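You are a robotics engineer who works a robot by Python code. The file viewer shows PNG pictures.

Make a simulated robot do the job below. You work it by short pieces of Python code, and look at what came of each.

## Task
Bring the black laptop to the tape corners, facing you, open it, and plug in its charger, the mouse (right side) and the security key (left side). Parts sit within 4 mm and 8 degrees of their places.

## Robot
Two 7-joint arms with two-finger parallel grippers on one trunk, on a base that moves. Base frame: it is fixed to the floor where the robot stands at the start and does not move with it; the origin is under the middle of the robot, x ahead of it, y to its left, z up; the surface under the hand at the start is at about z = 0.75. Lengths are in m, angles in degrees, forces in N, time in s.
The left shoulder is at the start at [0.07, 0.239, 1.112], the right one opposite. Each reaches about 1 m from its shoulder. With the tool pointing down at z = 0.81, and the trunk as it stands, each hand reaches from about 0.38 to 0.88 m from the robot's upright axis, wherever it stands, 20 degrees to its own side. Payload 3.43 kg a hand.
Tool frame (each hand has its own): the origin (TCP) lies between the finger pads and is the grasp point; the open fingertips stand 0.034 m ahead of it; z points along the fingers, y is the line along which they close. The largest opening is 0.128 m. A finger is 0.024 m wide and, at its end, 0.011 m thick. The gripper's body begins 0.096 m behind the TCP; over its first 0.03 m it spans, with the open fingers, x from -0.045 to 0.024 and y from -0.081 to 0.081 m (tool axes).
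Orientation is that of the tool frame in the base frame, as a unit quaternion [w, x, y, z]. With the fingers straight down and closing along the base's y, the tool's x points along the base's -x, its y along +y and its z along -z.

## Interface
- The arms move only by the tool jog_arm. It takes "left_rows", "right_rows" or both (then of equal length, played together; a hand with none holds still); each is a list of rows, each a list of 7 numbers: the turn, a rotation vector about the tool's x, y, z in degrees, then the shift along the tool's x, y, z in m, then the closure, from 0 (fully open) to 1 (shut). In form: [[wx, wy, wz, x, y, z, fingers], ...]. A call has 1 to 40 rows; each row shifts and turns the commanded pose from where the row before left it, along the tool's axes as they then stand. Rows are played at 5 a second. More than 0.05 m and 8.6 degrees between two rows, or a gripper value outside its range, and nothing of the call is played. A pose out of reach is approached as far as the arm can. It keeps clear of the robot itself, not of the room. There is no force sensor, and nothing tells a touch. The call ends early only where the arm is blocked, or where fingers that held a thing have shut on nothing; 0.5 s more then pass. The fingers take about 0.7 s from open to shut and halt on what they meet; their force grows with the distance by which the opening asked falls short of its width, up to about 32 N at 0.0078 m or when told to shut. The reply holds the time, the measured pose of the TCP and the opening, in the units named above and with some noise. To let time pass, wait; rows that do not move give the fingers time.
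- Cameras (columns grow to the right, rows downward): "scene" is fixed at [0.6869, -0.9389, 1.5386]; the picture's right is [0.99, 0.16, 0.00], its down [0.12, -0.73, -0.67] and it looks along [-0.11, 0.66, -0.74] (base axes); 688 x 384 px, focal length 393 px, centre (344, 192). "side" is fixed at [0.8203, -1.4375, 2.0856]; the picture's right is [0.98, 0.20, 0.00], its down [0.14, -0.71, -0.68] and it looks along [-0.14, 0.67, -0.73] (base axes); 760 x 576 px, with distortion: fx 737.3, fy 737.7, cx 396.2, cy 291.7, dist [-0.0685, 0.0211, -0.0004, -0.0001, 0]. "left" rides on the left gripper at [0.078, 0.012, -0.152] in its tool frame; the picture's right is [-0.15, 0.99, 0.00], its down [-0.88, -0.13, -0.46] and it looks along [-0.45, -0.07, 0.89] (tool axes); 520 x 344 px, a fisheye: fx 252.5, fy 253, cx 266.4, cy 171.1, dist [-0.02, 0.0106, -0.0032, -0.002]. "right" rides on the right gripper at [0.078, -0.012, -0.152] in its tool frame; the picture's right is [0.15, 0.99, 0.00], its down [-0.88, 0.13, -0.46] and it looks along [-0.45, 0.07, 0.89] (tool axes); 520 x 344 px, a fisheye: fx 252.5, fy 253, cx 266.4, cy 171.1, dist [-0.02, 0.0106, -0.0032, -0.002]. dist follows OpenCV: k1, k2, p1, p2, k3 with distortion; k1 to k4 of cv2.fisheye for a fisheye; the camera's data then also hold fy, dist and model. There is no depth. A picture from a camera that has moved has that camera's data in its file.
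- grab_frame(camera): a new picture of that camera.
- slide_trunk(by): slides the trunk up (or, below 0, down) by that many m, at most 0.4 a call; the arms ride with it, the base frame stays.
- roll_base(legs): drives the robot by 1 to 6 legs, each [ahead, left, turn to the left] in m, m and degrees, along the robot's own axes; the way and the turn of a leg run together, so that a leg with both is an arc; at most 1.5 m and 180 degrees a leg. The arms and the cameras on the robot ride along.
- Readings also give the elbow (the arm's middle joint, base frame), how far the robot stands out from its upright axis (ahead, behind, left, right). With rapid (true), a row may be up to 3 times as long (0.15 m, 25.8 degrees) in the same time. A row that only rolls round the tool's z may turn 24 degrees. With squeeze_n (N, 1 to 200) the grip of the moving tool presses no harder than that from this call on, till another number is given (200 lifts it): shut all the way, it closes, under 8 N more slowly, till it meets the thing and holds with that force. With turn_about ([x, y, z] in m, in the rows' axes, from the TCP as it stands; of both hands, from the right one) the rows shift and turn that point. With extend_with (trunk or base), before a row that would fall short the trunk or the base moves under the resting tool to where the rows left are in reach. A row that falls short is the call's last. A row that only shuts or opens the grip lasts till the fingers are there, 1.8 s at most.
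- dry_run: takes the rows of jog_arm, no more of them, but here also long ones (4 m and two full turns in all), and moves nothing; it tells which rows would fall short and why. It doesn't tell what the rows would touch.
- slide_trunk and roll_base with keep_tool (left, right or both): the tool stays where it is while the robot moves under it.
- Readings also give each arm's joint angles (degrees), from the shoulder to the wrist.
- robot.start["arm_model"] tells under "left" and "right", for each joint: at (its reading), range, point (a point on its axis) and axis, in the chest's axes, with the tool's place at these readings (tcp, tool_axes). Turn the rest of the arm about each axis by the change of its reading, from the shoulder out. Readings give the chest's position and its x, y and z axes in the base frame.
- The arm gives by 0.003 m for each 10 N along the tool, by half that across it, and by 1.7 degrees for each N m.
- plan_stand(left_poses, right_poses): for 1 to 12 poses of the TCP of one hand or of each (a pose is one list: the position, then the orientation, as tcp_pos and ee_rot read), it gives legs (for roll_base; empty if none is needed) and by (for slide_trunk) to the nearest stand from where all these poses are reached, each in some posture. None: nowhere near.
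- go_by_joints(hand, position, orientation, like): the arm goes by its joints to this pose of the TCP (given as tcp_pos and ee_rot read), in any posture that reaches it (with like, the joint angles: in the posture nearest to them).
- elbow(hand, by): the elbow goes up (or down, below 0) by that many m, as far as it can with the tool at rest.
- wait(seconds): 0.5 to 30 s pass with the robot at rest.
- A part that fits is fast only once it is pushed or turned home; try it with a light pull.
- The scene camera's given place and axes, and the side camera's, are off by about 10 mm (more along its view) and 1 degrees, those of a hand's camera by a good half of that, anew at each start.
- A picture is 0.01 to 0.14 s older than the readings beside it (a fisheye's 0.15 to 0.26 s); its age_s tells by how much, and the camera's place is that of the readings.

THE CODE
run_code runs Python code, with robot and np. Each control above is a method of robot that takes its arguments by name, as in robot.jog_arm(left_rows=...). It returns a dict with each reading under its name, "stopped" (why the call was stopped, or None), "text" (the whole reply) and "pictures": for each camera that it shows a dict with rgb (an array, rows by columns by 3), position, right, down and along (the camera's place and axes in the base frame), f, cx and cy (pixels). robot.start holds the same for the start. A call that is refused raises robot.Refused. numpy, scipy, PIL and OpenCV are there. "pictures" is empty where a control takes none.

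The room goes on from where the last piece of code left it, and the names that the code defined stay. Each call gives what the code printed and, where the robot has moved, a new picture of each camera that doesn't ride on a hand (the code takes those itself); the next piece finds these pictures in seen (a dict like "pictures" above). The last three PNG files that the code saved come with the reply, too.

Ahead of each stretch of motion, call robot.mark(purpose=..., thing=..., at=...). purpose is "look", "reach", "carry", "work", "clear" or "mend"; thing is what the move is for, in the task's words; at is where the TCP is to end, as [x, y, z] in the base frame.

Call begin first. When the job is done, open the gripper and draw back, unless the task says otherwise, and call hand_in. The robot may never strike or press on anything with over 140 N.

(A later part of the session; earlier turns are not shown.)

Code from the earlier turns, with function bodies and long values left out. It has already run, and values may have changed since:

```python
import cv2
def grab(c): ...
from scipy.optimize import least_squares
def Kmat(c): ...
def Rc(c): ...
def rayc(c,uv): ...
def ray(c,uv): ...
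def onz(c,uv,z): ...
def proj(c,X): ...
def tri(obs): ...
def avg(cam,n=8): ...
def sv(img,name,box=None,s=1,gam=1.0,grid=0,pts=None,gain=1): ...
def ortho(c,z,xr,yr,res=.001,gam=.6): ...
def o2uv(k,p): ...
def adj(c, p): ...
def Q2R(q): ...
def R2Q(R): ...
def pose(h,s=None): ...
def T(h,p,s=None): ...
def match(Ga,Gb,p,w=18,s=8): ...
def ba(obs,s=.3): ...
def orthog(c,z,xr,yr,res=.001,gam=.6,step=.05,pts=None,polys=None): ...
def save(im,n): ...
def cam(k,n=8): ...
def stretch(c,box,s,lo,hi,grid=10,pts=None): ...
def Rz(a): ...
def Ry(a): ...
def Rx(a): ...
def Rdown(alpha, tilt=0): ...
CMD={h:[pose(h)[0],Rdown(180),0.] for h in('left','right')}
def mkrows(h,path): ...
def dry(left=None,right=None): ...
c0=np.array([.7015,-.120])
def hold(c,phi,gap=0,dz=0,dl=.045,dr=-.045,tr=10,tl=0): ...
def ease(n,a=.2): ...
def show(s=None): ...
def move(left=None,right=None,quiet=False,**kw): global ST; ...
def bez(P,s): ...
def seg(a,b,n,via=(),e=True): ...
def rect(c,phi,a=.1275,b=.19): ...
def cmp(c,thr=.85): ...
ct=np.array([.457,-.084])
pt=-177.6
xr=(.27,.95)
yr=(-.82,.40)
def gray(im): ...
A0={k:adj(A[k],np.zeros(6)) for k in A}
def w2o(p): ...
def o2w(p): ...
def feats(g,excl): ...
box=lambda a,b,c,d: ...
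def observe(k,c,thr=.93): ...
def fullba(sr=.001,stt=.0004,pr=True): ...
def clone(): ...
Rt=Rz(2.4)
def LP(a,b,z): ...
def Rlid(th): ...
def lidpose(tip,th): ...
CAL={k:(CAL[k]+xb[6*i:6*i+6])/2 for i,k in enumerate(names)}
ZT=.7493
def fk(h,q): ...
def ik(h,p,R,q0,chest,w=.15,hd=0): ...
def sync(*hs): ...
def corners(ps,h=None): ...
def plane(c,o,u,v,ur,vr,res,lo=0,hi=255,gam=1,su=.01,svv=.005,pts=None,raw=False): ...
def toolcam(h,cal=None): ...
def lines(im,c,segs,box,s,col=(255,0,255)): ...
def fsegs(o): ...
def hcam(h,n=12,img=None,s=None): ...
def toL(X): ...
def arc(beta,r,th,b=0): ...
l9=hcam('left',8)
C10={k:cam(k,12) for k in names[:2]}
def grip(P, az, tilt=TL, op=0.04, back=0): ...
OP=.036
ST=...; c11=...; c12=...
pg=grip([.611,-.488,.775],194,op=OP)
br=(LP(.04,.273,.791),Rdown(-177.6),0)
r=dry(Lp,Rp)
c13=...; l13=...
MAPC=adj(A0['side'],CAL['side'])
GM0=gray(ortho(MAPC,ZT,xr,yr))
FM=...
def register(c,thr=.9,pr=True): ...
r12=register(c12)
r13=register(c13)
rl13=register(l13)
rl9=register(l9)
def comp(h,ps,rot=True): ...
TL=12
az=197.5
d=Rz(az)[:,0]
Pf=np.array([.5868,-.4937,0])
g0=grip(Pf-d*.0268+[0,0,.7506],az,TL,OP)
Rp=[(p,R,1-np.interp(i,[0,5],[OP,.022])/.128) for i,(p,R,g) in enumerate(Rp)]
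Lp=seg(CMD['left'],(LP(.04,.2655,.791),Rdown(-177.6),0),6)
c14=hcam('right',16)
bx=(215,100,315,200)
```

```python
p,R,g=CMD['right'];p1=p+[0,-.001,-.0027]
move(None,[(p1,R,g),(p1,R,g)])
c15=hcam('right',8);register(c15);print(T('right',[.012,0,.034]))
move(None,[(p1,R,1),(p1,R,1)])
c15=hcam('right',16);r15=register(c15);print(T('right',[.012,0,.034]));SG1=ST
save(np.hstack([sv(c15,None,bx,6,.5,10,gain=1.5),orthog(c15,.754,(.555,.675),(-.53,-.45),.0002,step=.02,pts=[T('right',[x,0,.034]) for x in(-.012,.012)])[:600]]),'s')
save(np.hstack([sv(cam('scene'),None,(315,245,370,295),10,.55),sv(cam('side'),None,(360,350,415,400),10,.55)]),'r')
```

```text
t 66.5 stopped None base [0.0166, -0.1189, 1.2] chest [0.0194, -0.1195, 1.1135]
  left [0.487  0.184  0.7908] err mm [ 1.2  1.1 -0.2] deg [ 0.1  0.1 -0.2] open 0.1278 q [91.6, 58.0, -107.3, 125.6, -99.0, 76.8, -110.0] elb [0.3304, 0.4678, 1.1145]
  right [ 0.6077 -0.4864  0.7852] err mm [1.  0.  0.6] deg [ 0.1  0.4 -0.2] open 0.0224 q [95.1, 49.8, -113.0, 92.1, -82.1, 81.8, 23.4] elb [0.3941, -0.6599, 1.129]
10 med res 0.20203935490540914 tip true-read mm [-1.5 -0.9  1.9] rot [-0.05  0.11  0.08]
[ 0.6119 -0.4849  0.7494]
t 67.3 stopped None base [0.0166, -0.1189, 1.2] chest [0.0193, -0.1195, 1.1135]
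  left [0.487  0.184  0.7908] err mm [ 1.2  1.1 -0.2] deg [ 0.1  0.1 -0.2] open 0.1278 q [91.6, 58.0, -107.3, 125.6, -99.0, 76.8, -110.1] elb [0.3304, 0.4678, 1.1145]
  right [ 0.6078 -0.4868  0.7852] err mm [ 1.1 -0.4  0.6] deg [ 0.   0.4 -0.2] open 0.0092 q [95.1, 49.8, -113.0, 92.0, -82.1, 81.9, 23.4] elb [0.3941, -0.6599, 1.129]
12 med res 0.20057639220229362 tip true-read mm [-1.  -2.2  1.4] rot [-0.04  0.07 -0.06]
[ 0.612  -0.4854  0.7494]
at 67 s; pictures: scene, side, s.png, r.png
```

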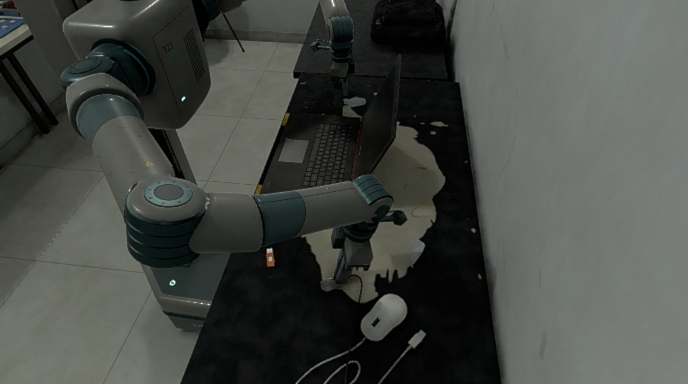

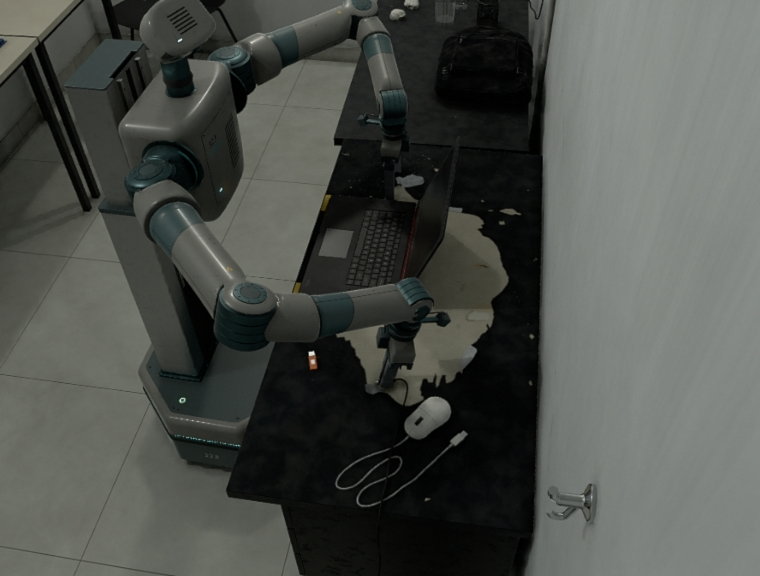

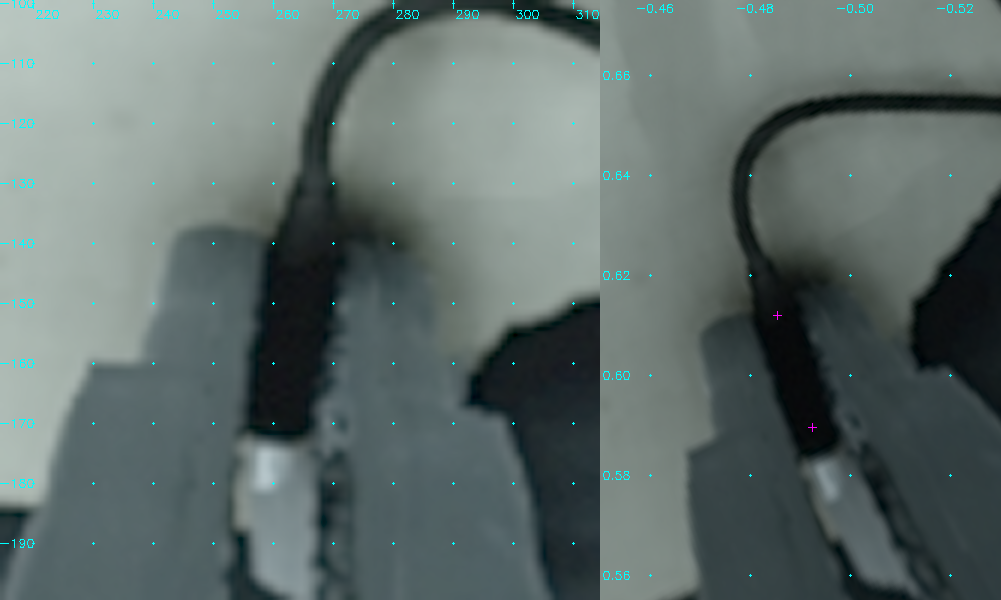

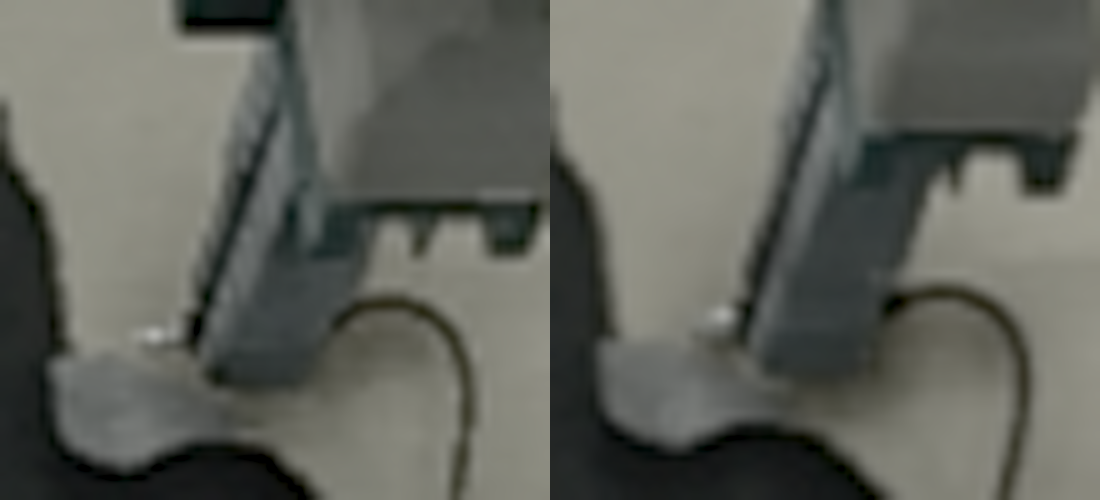

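```python
def ins(a,b,z,az=92.4,tilt=None): 
    p,R,_=grip(LP(a,b,z),az,TL if tilt is None else tilt);return (p,R,1.)
t1=ins(.081,-.258,.760)
Rp=seg(CMD['right'],t1,20,via=[CMD['right'][0]+[0,0,.045],t1[0]+[0,-.07,.03]])
r=dry(None,Rp+[ins(.081,-.215,.755)])
if 'every row' in r['text']:
    robot.mark(purpose='carry',thing='charger plug',at=t1[0].tolist())
    move(None,Rp)
    c16=hcam('right',24);r16=register(c16);print(toL(T('right',[.012,0,.034])))
    sv(c16,'r',None,2,.55)
    bx=(220,130,300,230)
    save(np.hstack([sv(c,None,bx,8,.5,10,gain=1.5) for c in(c15,c16)]),'s')
```

```text
every row is in reach
t 71.9 stopped None base [0.0166, -0.1189, 1.2] chest [0.0189, -0.1196, 1.1123]
  left [0.4872 0.1841 0.7911] err mm [1.4 1.2 0.1] deg [ 0.1  0.1 -0.2] open 0.1278 q [91.8, 58.1, -107.2, 125.6, -98.7, 76.8, -110.1] elb [0.3295, 0.473, 1.1139]
  right [ 0.5482 -0.332   0.7957] err mm [-0.3  1.7 -0.1] deg [0.3 0.3 0.2] open 0.0091 q [98.9, 49.4, -116.3, 116.0, -87.2, 59.1, 151.6] elb [0.3948, -0.6579, 1.1444]
10 med res 0.2360101064588349 tip true-read mm [-1.3 -2.8  1.6] rot [ 0.06  0.22 -0.12]
[ 0.0806 -0.2561  0.7599]
at 72 s; pictures: scene, side, r.png, s.png
```

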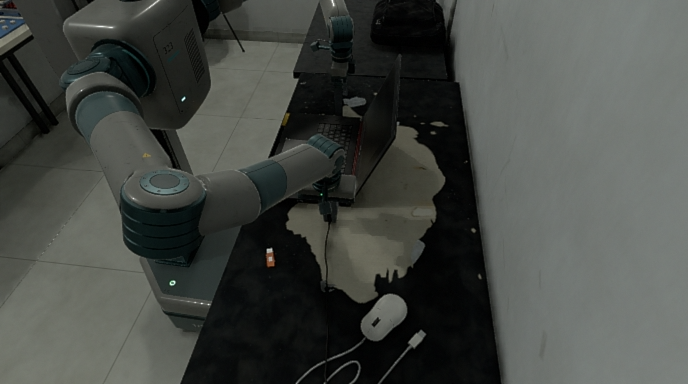

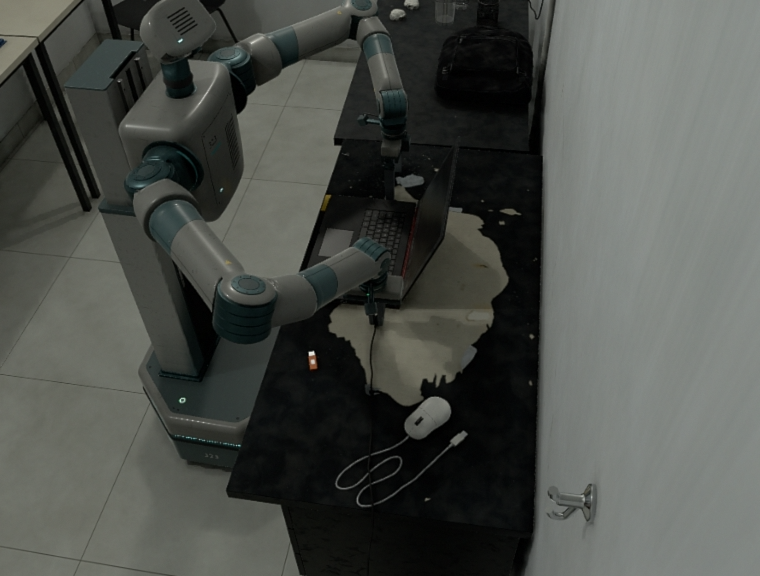

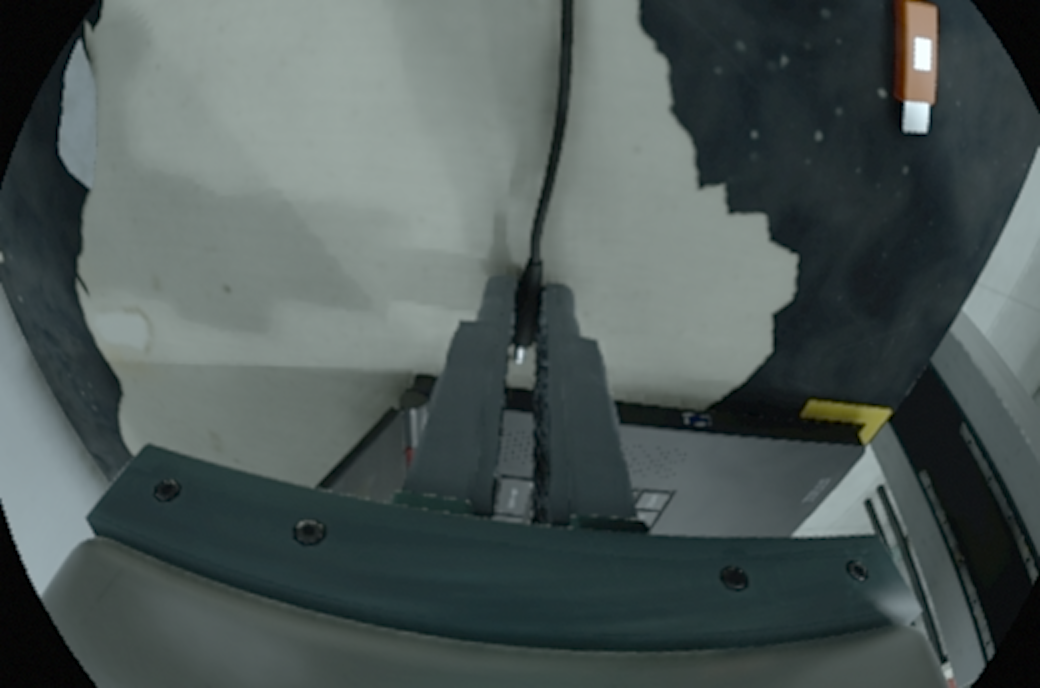

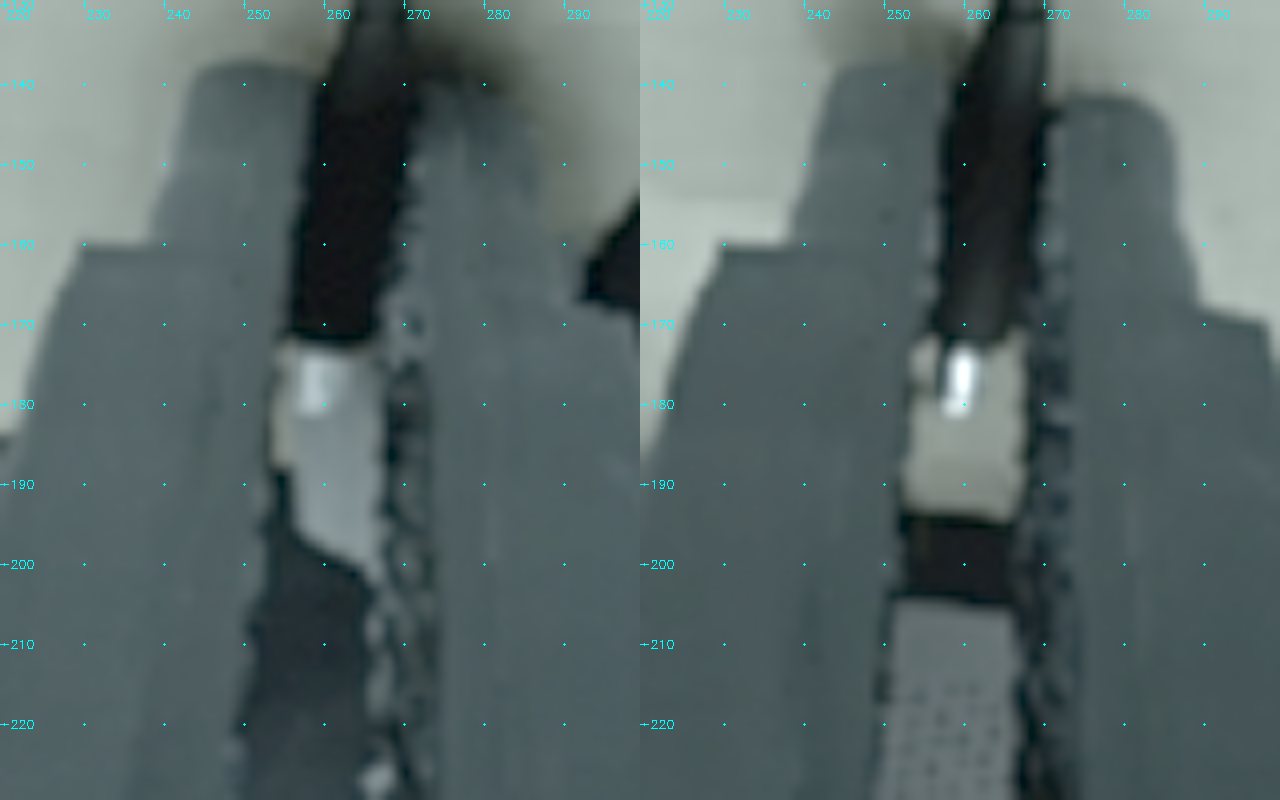

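```python
c16=hcam('right',60);r16=register(c16)
save(np.vstack([plane(c,LP(0,b,0),Rt[:,0],[0,0,1],(-.04,.14),(.74,.78),.00015,0,hi,.7) for c,b,hi in((r13,-.193,50),(r16,-.193,25),(c16,-.190,25))]+[plane(c,LP(0,0,z),Rt[:,0],Rt[:,1],(-.04,.14),(-.2,-.15),.00015,0,90,.7) for c,z in((r13,.767),(r12,.767),(r16,.767))]),'l')
save(np.hstack([stretch(c16,(240,180,280,215),15,0,16,5),stretch(c16,(330,192,370,227),15,0,40,5)]),'s')
print(c16['rgb'][192:207,249:268].mean(2).round(1))
```

```text
10 med res 0.24140259714764767 tip true-read mm [-1.3 -2.8  1.6] rot [ 0.07  0.23 -0.12]
[[18.3 18.5 14.8 10.9 19.2 28.3 35.5 40.5 40.3 40.9 42.4 43.1 42.8 42.7 43.1 43.3 40.7 29.3 15.3]
 [18.4 18.3 14.4  7.4  9.1 14.6 20.2 23.9 23.7 24.6 26.2 27.2 27.5 28.6 32.  36.5 37.  24.1 11.6]
 [18.6 18.2 13.4  3.8  1.9  3.   4.7  5.3  5.1  5.4  5.8  6.6  8.  10.4 15.9 22.8 25.2 15.3  9.5]
 [18.4 17.8 12.9  3.1  1.1  2.6  3.2  1.6  1.7  1.2  1.   1.   1.2  1.4  2.6  4.9  6.4  4.3  8.9]
 [18.1 17.5 12.7  4.   1.4  3.1  3.8  2.4  2.3  2.   2.2  2.1  2.2  1.9  1.7  1.8  2.1  3.2  8.4]
 [17.8 17.4 14.4  8.6  3.   3.2  3.7  2.6  2.4  2.3  2.2  2.4  2.4  2.4  2.3  2.4  2.6  3.8  7.8]
 [17.8 17.1 15.2 11.4  4.2  3.1  3.7  2.5  2.2  2.4  2.4  2.4  2.4  2.3  2.3  2.4  2.7  4.6  8.1]
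 [18.  18.1 15.4  9.8  3.7  2.9  3.1  2.6  2.2  2.5  2.4  2.3  2.5  2.3  2.4  2.5  2.9  5.5  8. ]
 [18.6 20.6 17.9  9.3  3.3  2.4  2.3  2.2  2.5  2.4  2.5  2.3  2.4  2.4  2.5  2.4  2.7  4.5  5. ]
 [18.3 19.5 17.1 10.   3.8  2.5  2.3  2.2  2.4  2.5  2.3  2.4  2.4  2.4  2.3  2.3  2.6  4.   4.5]
 [17.9 16.6 13.6  9.3  3.9  2.4  2.5  2.4  2.2  2.3  2.4  2.4  2.4  2.2  2.4  2.3  2.5  4.1  5.8]
 [17.5 13.4  8.7  6.2  3.   2.   2.1  1.9  2.   2.1  2.1  2.   2.2  2.4  2.6  2.3  2.3  3.5  6. ]
 [17.2 10.8  4.9  4.8  4.   4.   3.8  3.5  3.   2.3  2.   1.6  1.4  1.9  2.2  2.2  2.1  2.6  5.3]
 [17.4 12.   9.6 14.8 17.6 17.2 16.  14.9 13.6 11.7  9.5  6.3  3.9  3.5  3.3  3.2  3.1  2.6  3.8]
 [16.6 11.8 12.5 22.2 26.  26.2 25.5 24.6 23.7 22.7 21.1 18.7 17.1 15.9 14.9 14.  12.9  6.6  3.7]]
at 72 s; pictures: l.png, s.png
```

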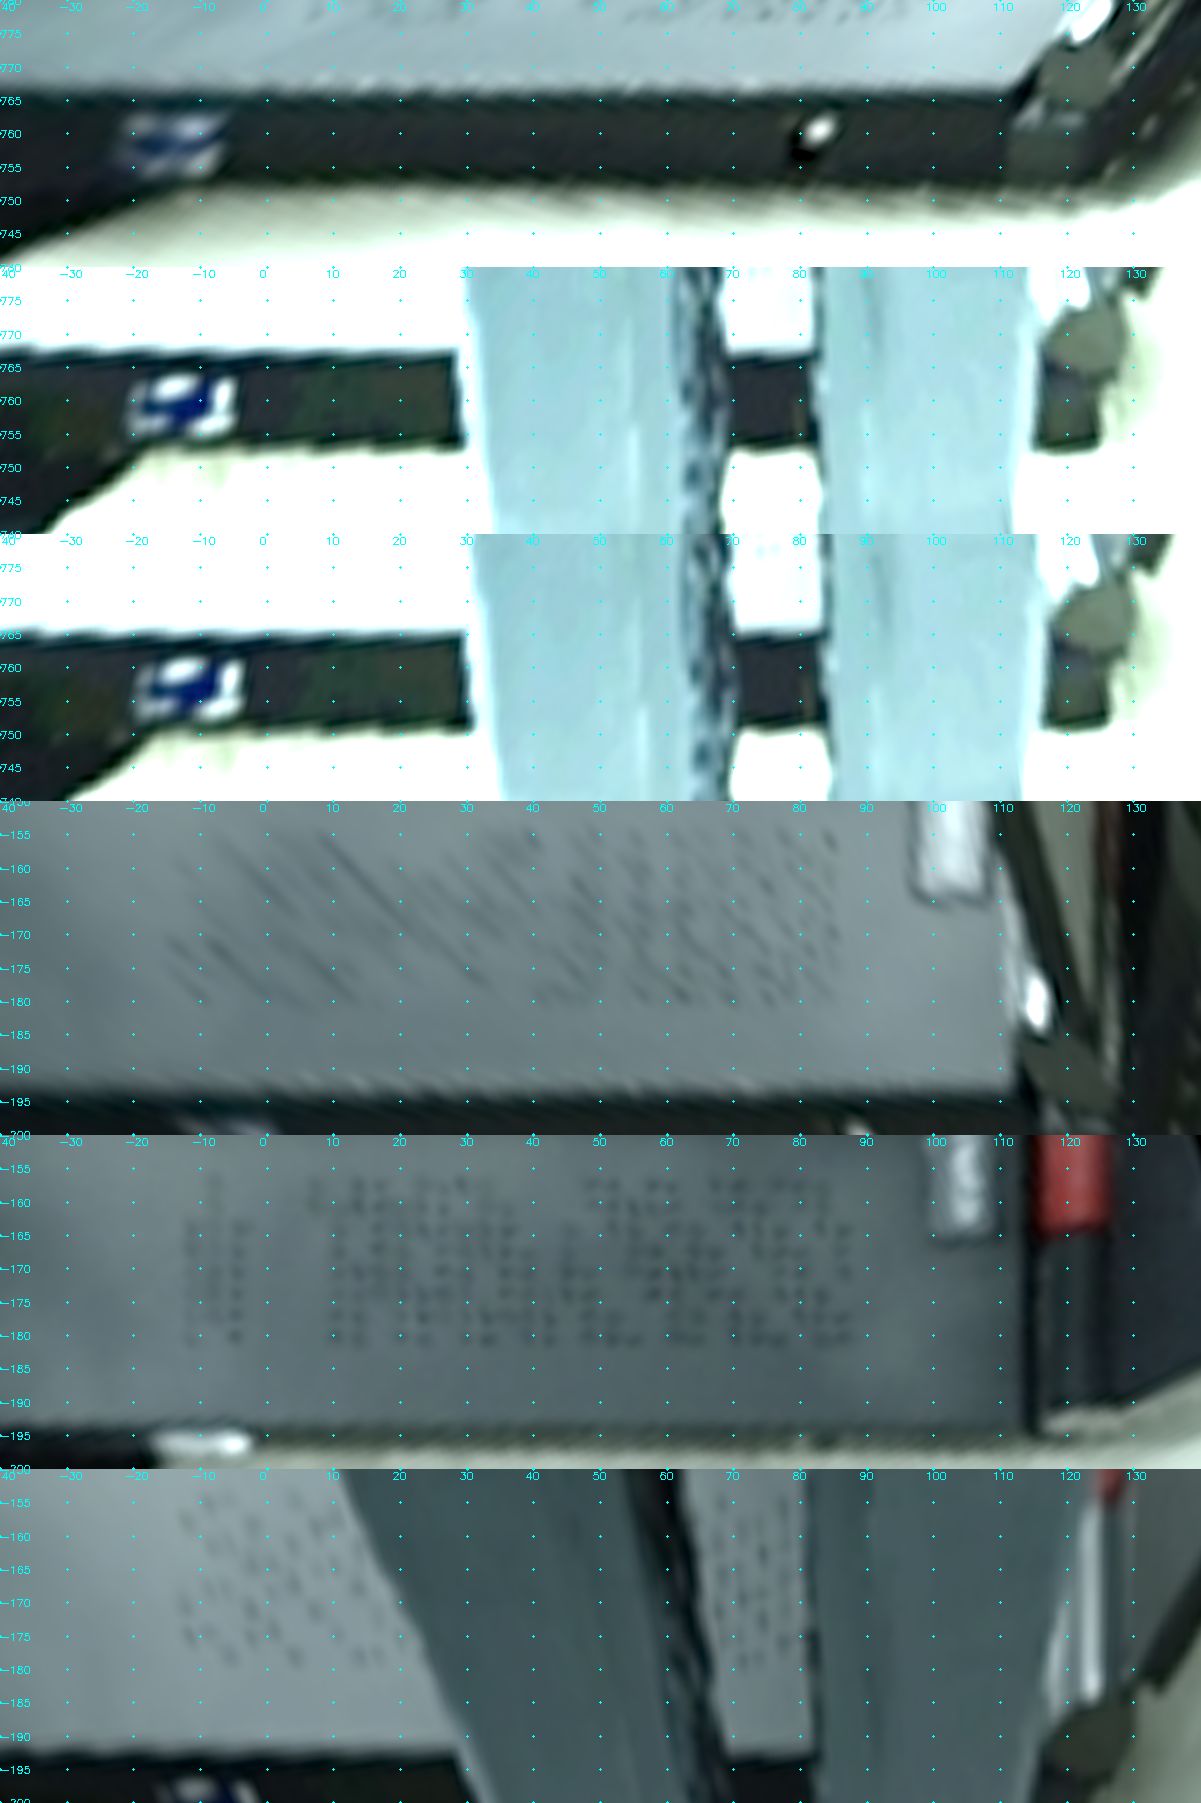

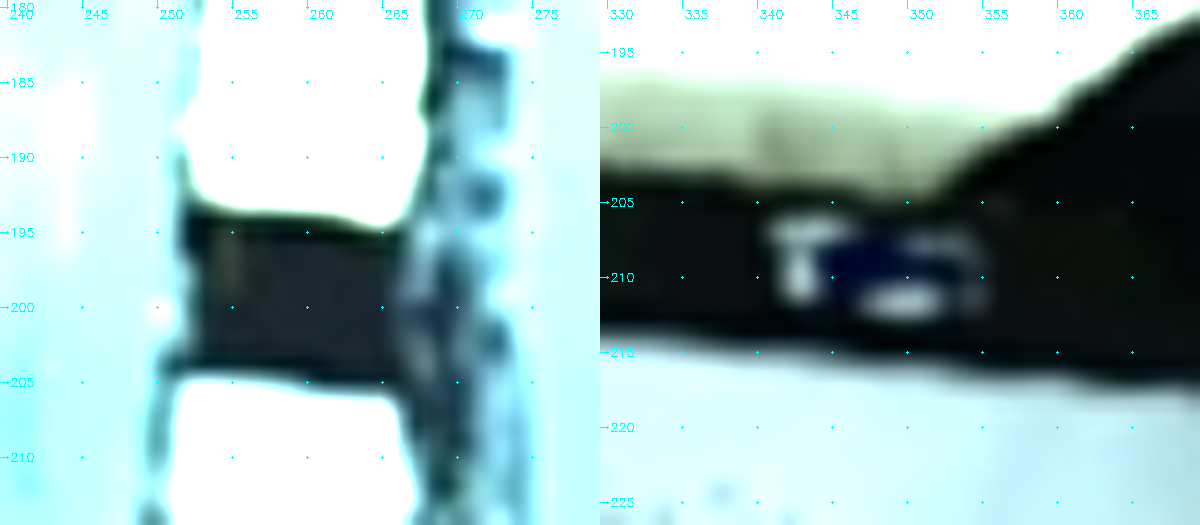

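```python
print('tip',toL(onz(r16,(259.3,181.5),.7648+.0025)),'body front',toL(onz(r16,(260,172),.7648+.005)))
t2=ins(.0855,-.2375,.7548)
robot.mark(purpose='carry',thing='charger plug',at=t2[0].tolist())
move(None,seg(CMD['right'],t2,5))
c17=hcam('right',60);r17=register(c17);print(toL(T('right',[.012,0,.034])))
save(np.vstack([plane(c,LP(0,b,0),Rt[:,0],[0,0,1],(-.04,.14),(.735,.775),.00015,0,hi,.7) for c,b,hi in((r13,-.193,50),(r17,-.193,40),(c17,-.191,40))]),'l')
save(np.hstack([stretch(c17,(240,165,280,205),15,0,16,5),stretch(c17,(240,165,280,205),15,0,80,5)]),'s')
```

```text
tip [ 0.0787 -0.2214  0.7673] body front [ 0.0796 -0.2335  0.7698]
t 73.3 stopped None base [0.0166, -0.1189, 1.2] chest [0.019, -0.1195, 1.1123]
  left [0.4872 0.1841 0.7911] err mm [1.4 1.2 0.1] deg [ 0.1  0.1 -0.2] open 0.1278 q [91.8, 58.1, -107.2, 125.7, -98.7, 76.8, -110.1] elb [0.3295, 0.473, 1.1139]
  right [ 0.5534 -0.3131  0.7914] err mm [ 1.2 -0.1  0.8] deg [0.1 0.3 0.2] open 0.0091 q [98.0, 46.6, -115.7, 115.1, -87.7, 58.7, 153.8] elb [0.4085, -0.6442, 1.1462]
10 med res 0.2343723785296561 tip true-read mm [-2.1 -2.3  1.3] rot [ 0.05  0.16 -0.13]
[ 0.0866 -0.2375  0.7556]
at 73 s; pictures: scene, side, l.png, s.png
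```

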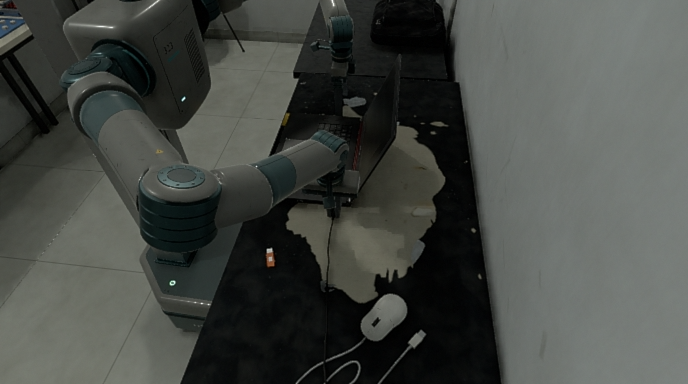

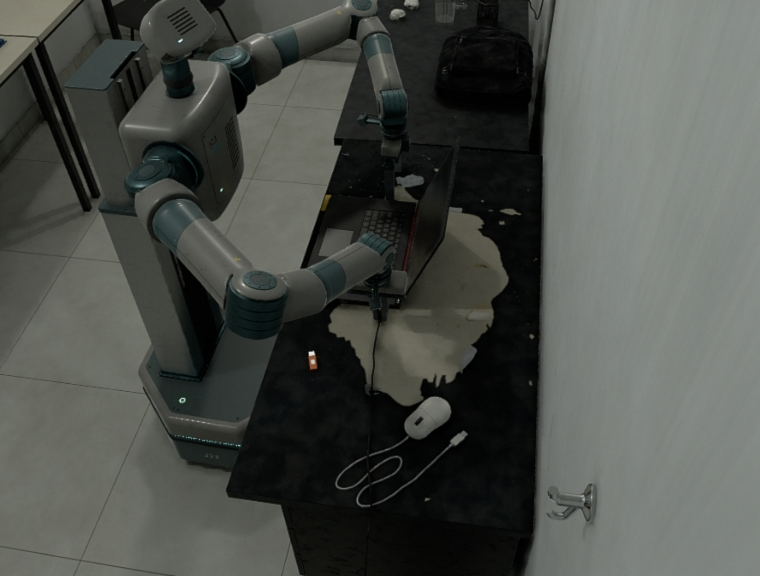

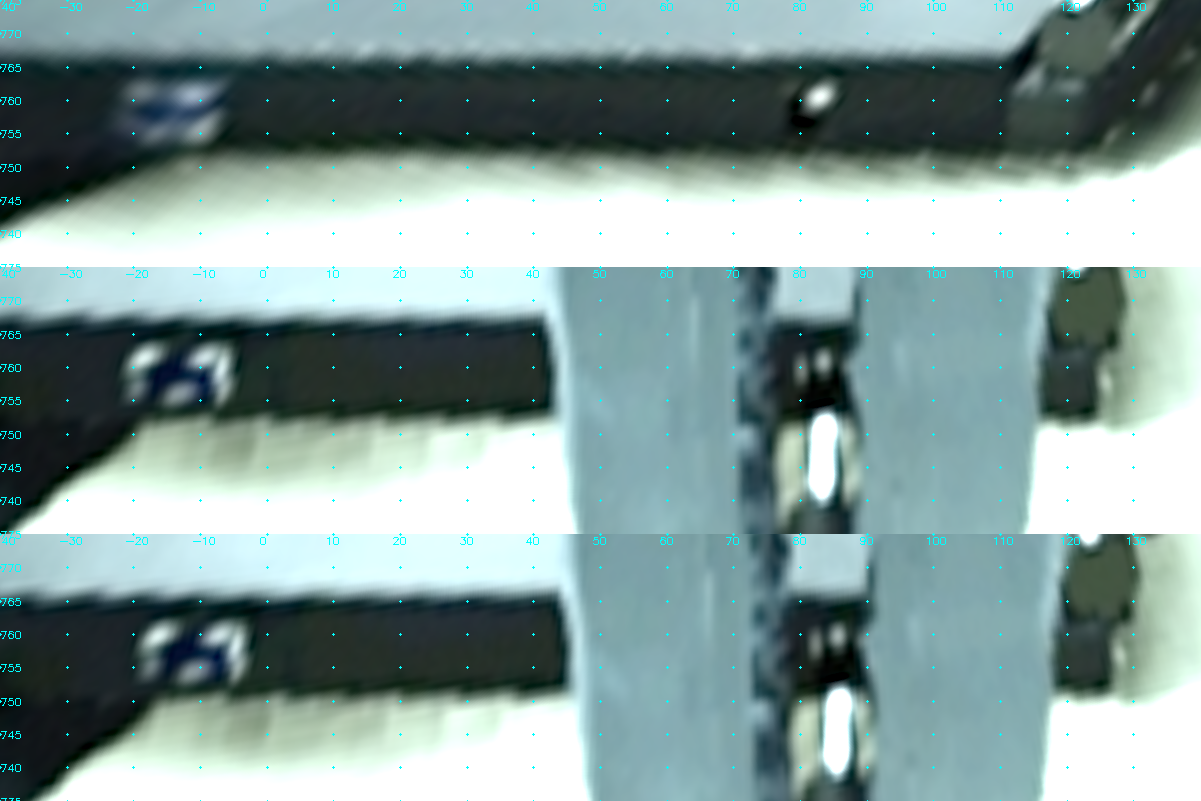

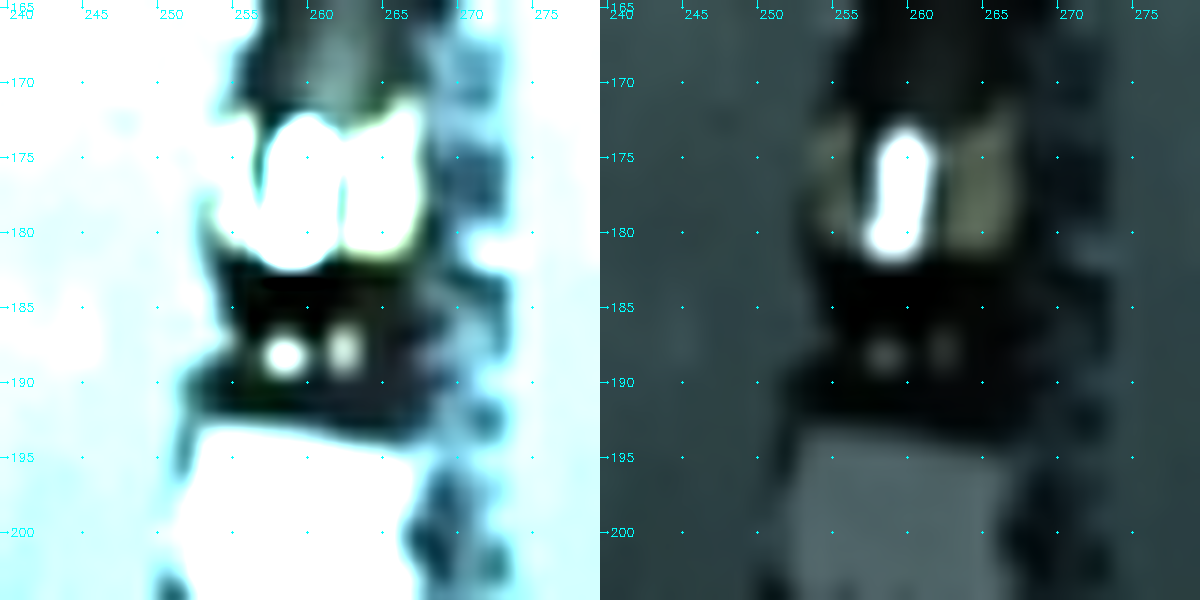

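```python
t3=ins(.0847,-.2300,.7540)
robot.mark(purpose='work',thing='charger plug',at=t3[0].tolist())
move(None,seg(CMD['right'],t3,4))
def look(n=30,hi=40):
    c=hcam('right',n);r=register(c);print('corner',toL(T('right',[.012,0,.034])))
    save(np.vstack([plane(r,LP(0,-.193,0),Rt[:,0],[0,0,1],(-.04,.14),(.735,.775),.00015,0,hi,.7)[:,:1200],np.hstack([stretch(c,(240,160,280,200),15,0,16,5),stretch(c,(240,160,280,200),15,0,80,5)])]),'l')
    return c,r
c18,r18=look()
```

```text
t 74.4 stopped None base [0.0166, -0.1189, 1.2] chest [0.0189, -0.1196, 1.1123]
  left [0.4872 0.1841 0.7911] err mm [1.4 1.2 0.1] deg [ 0.1  0.1 -0.2] open 0.1277 q [91.8, 58.1, -107.2, 125.6, -98.8, 76.8, -110.1] elb [0.3295, 0.473, 1.1139]
  right [ 0.5509 -0.304   0.79  ] err mm [-0.2  1.6  0.2] deg [-0.1  0.3  0.2] open 0.0091 q [97.8, 45.8, -115.5, 115.3, -88.1, 58.7, 155.0] elb [0.4118, -0.6381, 1.142]
9 med res 0.2379811377638248 tip true-read mm [-0.5 -5.1  2.5] rot [ 0.02  0.1  -0.14]
corner [ 0.0844 -0.2284  0.7543]
at 74 s; pictures: scene, side, l.png
```

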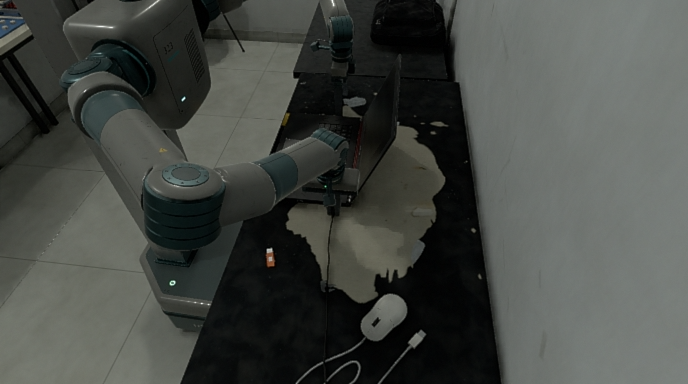

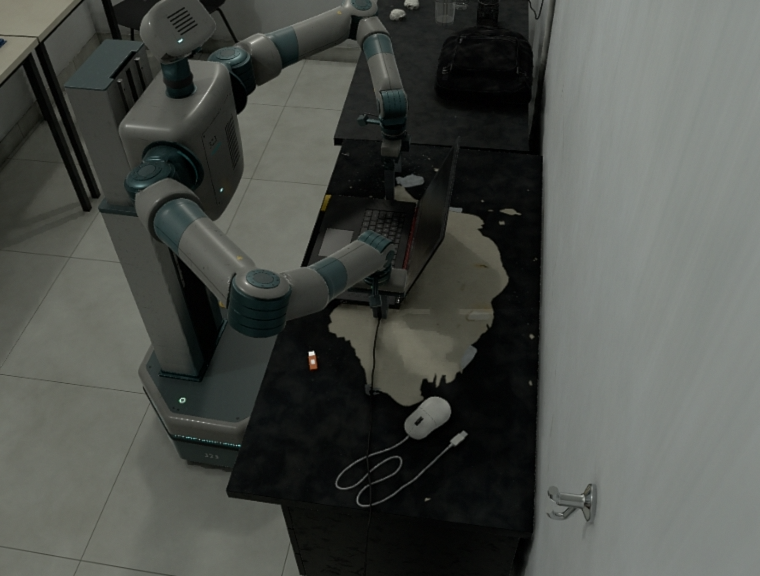

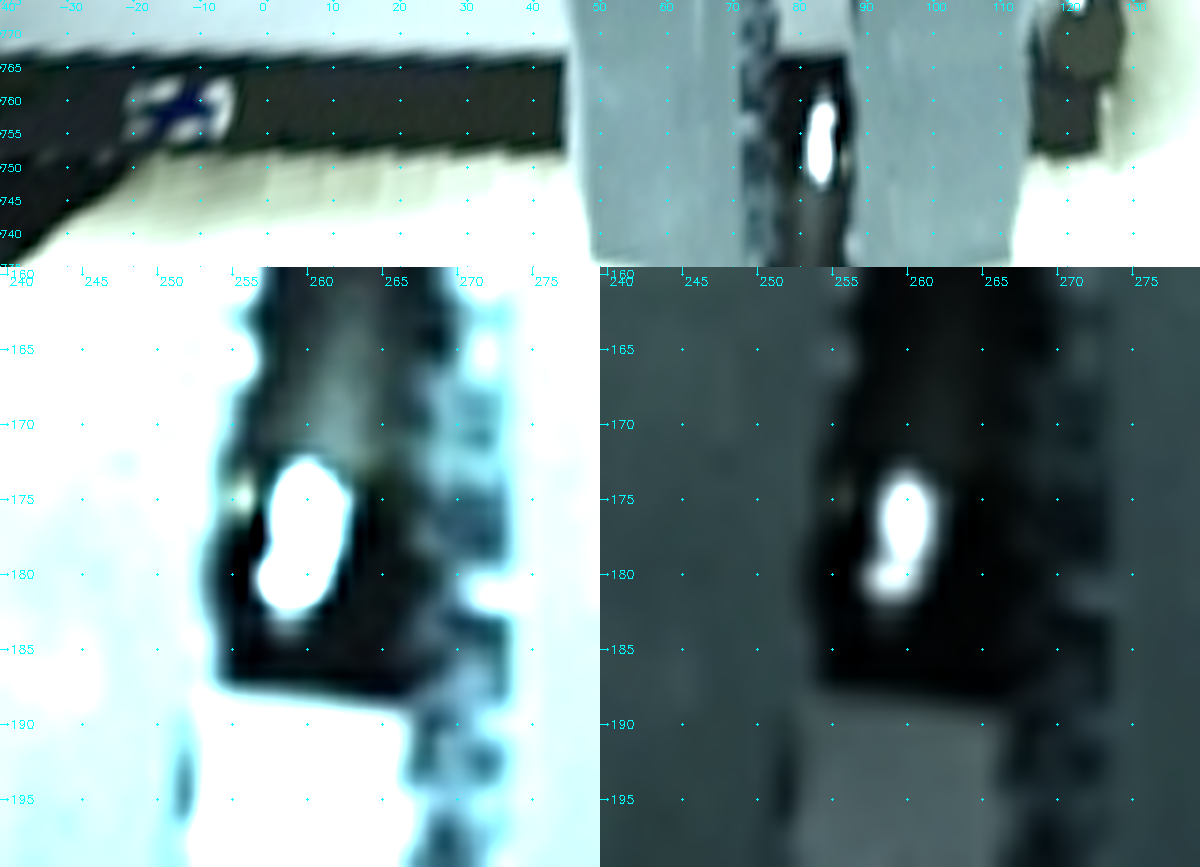

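```python
t4=ins(.0847,-.2230,.7539)
robot.mark(purpose='work',thing='charger plug',at=t4[0].tolist())
move(None,seg(CMD['right'],t4,5))
c19,r19=look()
```

```text
t 75.5 stopped None base [0.0166, -0.119, 1.2] chest [0.0185, -0.121, 1.1132]
  left [0.4881 0.1835 0.7919] err mm [2.3 0.6 0.9] deg [ 0.5  0.  -0.1] open 0.1271 q [91.8, 58.1, -107.2, 125.6, -98.8, 76.9, -110.1] elb [0.3295, 0.473, 1.1139]
  right [ 0.5509 -0.3036  0.7904] err mm [ 0.1 -5.   0.7] deg [-0.7  0.5  0. ] open 0.0091 q [97.9, 45.1, -115.5, 115.3, -88.4, 59.3, 155.8] elb [0.4136, -0.6334, 1.1454]
11 med res 0.19836133626654373 tip true-read mm [ 0.2 -4.2  1.6] rot [-0.06  0.22 -0.38]
corner [ 0.0843 -0.2284  0.7547]
at 76 s; pictures: scene, side, l.png
```

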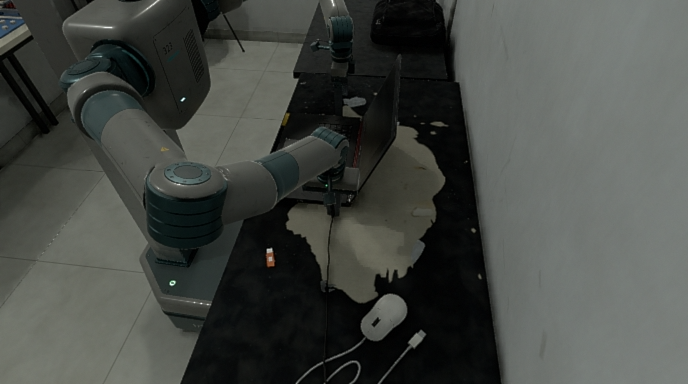

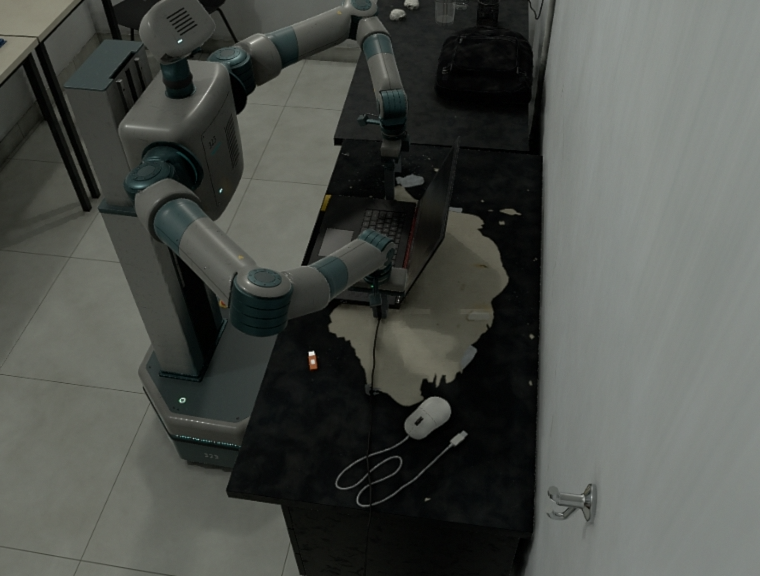

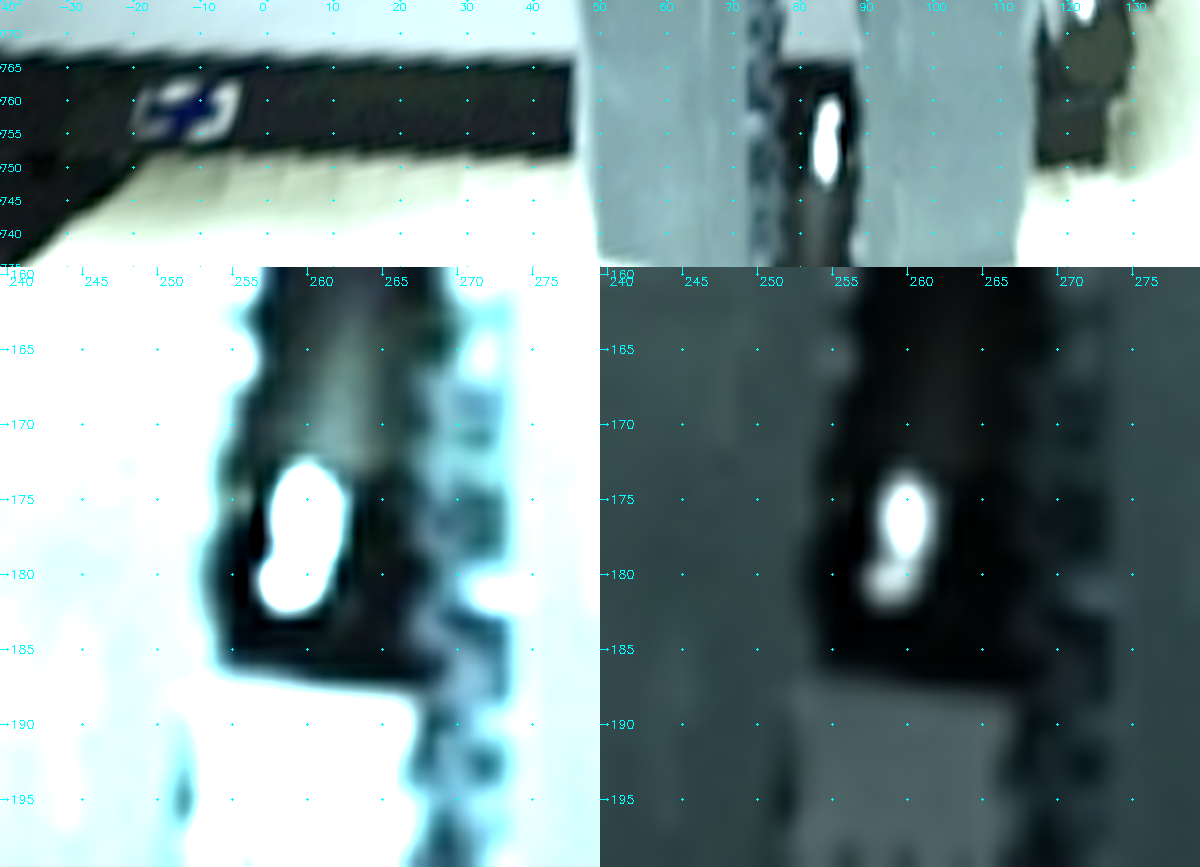

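```python
t5=ins(.0847,-.2305,.7558)
robot.mark(purpose='mend',thing='charger plug',at=t5[0].tolist())
move(None,[ins(.0847,-.227,.7539),ins(.0847,-.2305,.7545),t5])
c20,r20=look()
def edge(c,col0,col1,r0,r1):
    v=c['rgb'][r0:r1,col0:col1].mean((1,2));d=np.abs(np.diff(v));i=d.argmax();w=d[max(0,i-2):i+3]
    return r0+.5+(np.arange(max(0,i-2),max(0,i-2)+len(w))*w).sum()/w.sum()
print([edge(c,258,261,184,196) for c in(c17,c18,c19,c20)],[edge(c,258,260,179,185) for c in(c16,c17,c18,c19,c20)])
```

```text
t 76.5 stopped None base [0.0167, -0.1187, 1.2] chest [0.0186, -0.1193, 1.1118]
  left [0.4881 0.1839 0.7916] err mm [2.3 1.  0.6] deg [0.1 0.  0. ] open 0.1278 q [91.8, 58.1, -107.2, 125.7, -98.8, 76.8, -110.1] elb [0.3295, 0.473, 1.1139]
  right [ 0.5505 -0.3043  0.7929] err mm [-0.6  1.8  1.3] deg [0.  0.4 0.2] open 0.0091 q [97.9, 45.8, -115.3, 115.5, -88.1, 59.1, 155.1] elb [0.4127, -0.6376, 1.1434]
10 med res 0.21469820151077101 tip true-read mm [-0.7 -3.2 -0.6] rot [ 0.31 -0.01 -0.09]
corner [ 0.084  -0.2287  0.7571]
[np.float64(193.449085822929), np.float64(188.40846911743768), np.float64(187.42585376301267), np.float64(187.44103450195993)] [np.float64(180.824658235508), np.float64(181.196891952793), np.float64(181.11460759671027), np.float64(181.25353020059848), np.float64(181.24616182997647)]
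at 76 s; pictures: scene, side, l.png
```

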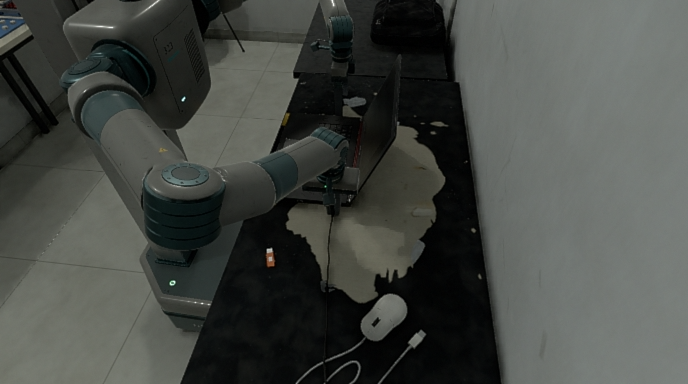

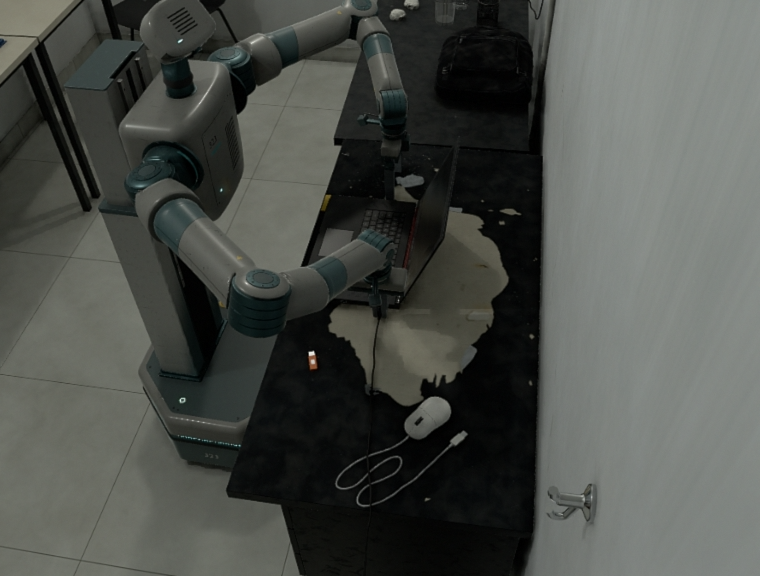

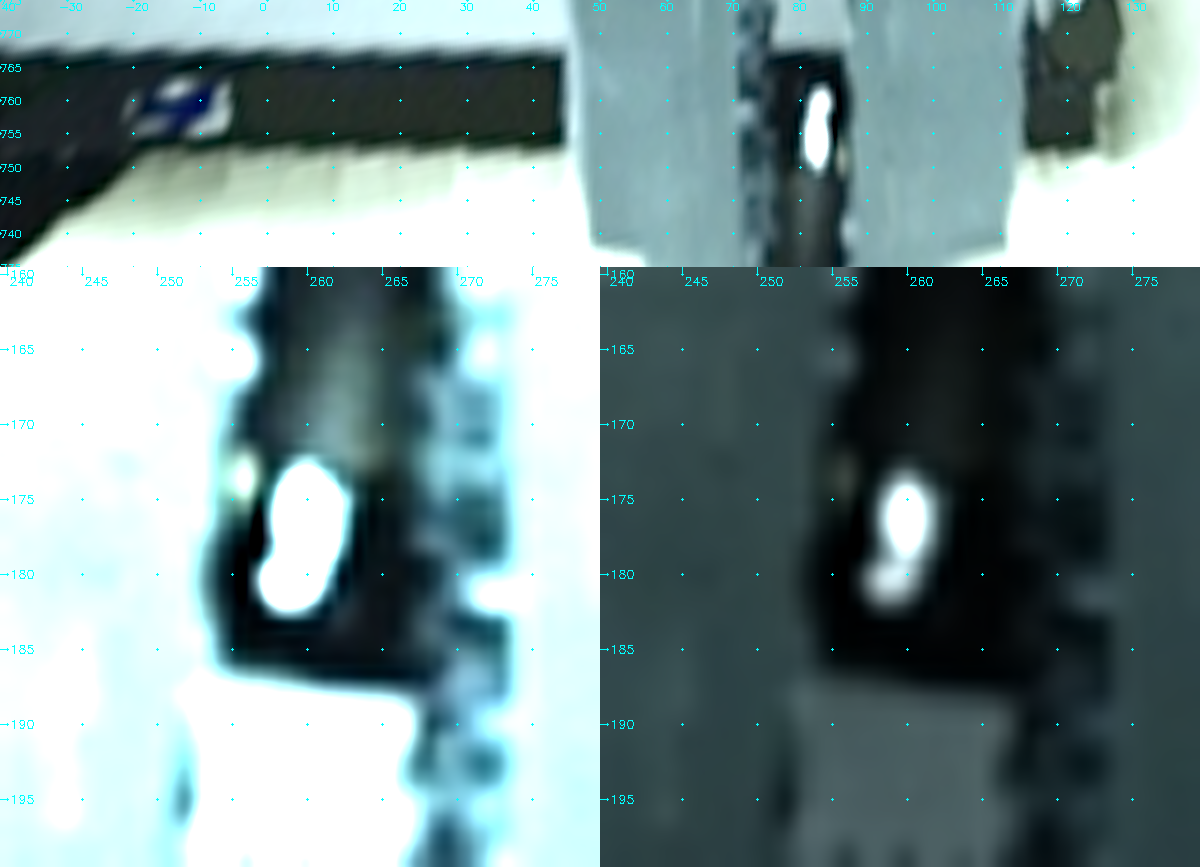

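```python
t6=ins(.0847,-.2245,.7567)
robot.mark(purpose='work',thing='charger plug',at=t6[0].tolist())
move(None,[ins(.0847,-.230,.7567),ins(.0847,-.2282,.7567),ins(.0847,-.2262,.7567),t6])
c21,r21=look()
print([edge(c,258,261,182,196) for c in(c21,)])
```

```text
t 77.6 stopped None base [0.0166, -0.1189, 1.2] chest [0.0183, -0.1195, 1.1119]
  left [0.4881 0.1838 0.7917] err mm [2.3 0.9 0.7] deg [ 0.1  0.  -0.1] open 0.1277 q [91.8, 58.1, -107.2, 125.6, -98.8, 76.8, -110.1] elb [0.3295, 0.473, 1.1139]
  right [ 0.5503 -0.3022  0.7929] err mm [-0.5 -2.1  0.4] deg [0.  0.4 0.2] open 0.0091 q [97.7, 45.3, -115.1, 115.4, -88.1, 59.1, 155.6] elb [0.413, -0.6363, 1.1409]
10 med res 0.13552620290381867 tip true-read mm [-0.6 -2.2  1.2] rot [ 0.02  0.21 -0.05]
corner [ 0.0839 -0.2266  0.7571]
[np.float64(183.08684052211487)]
at 78 s; pictures: scene, side, l.png
```

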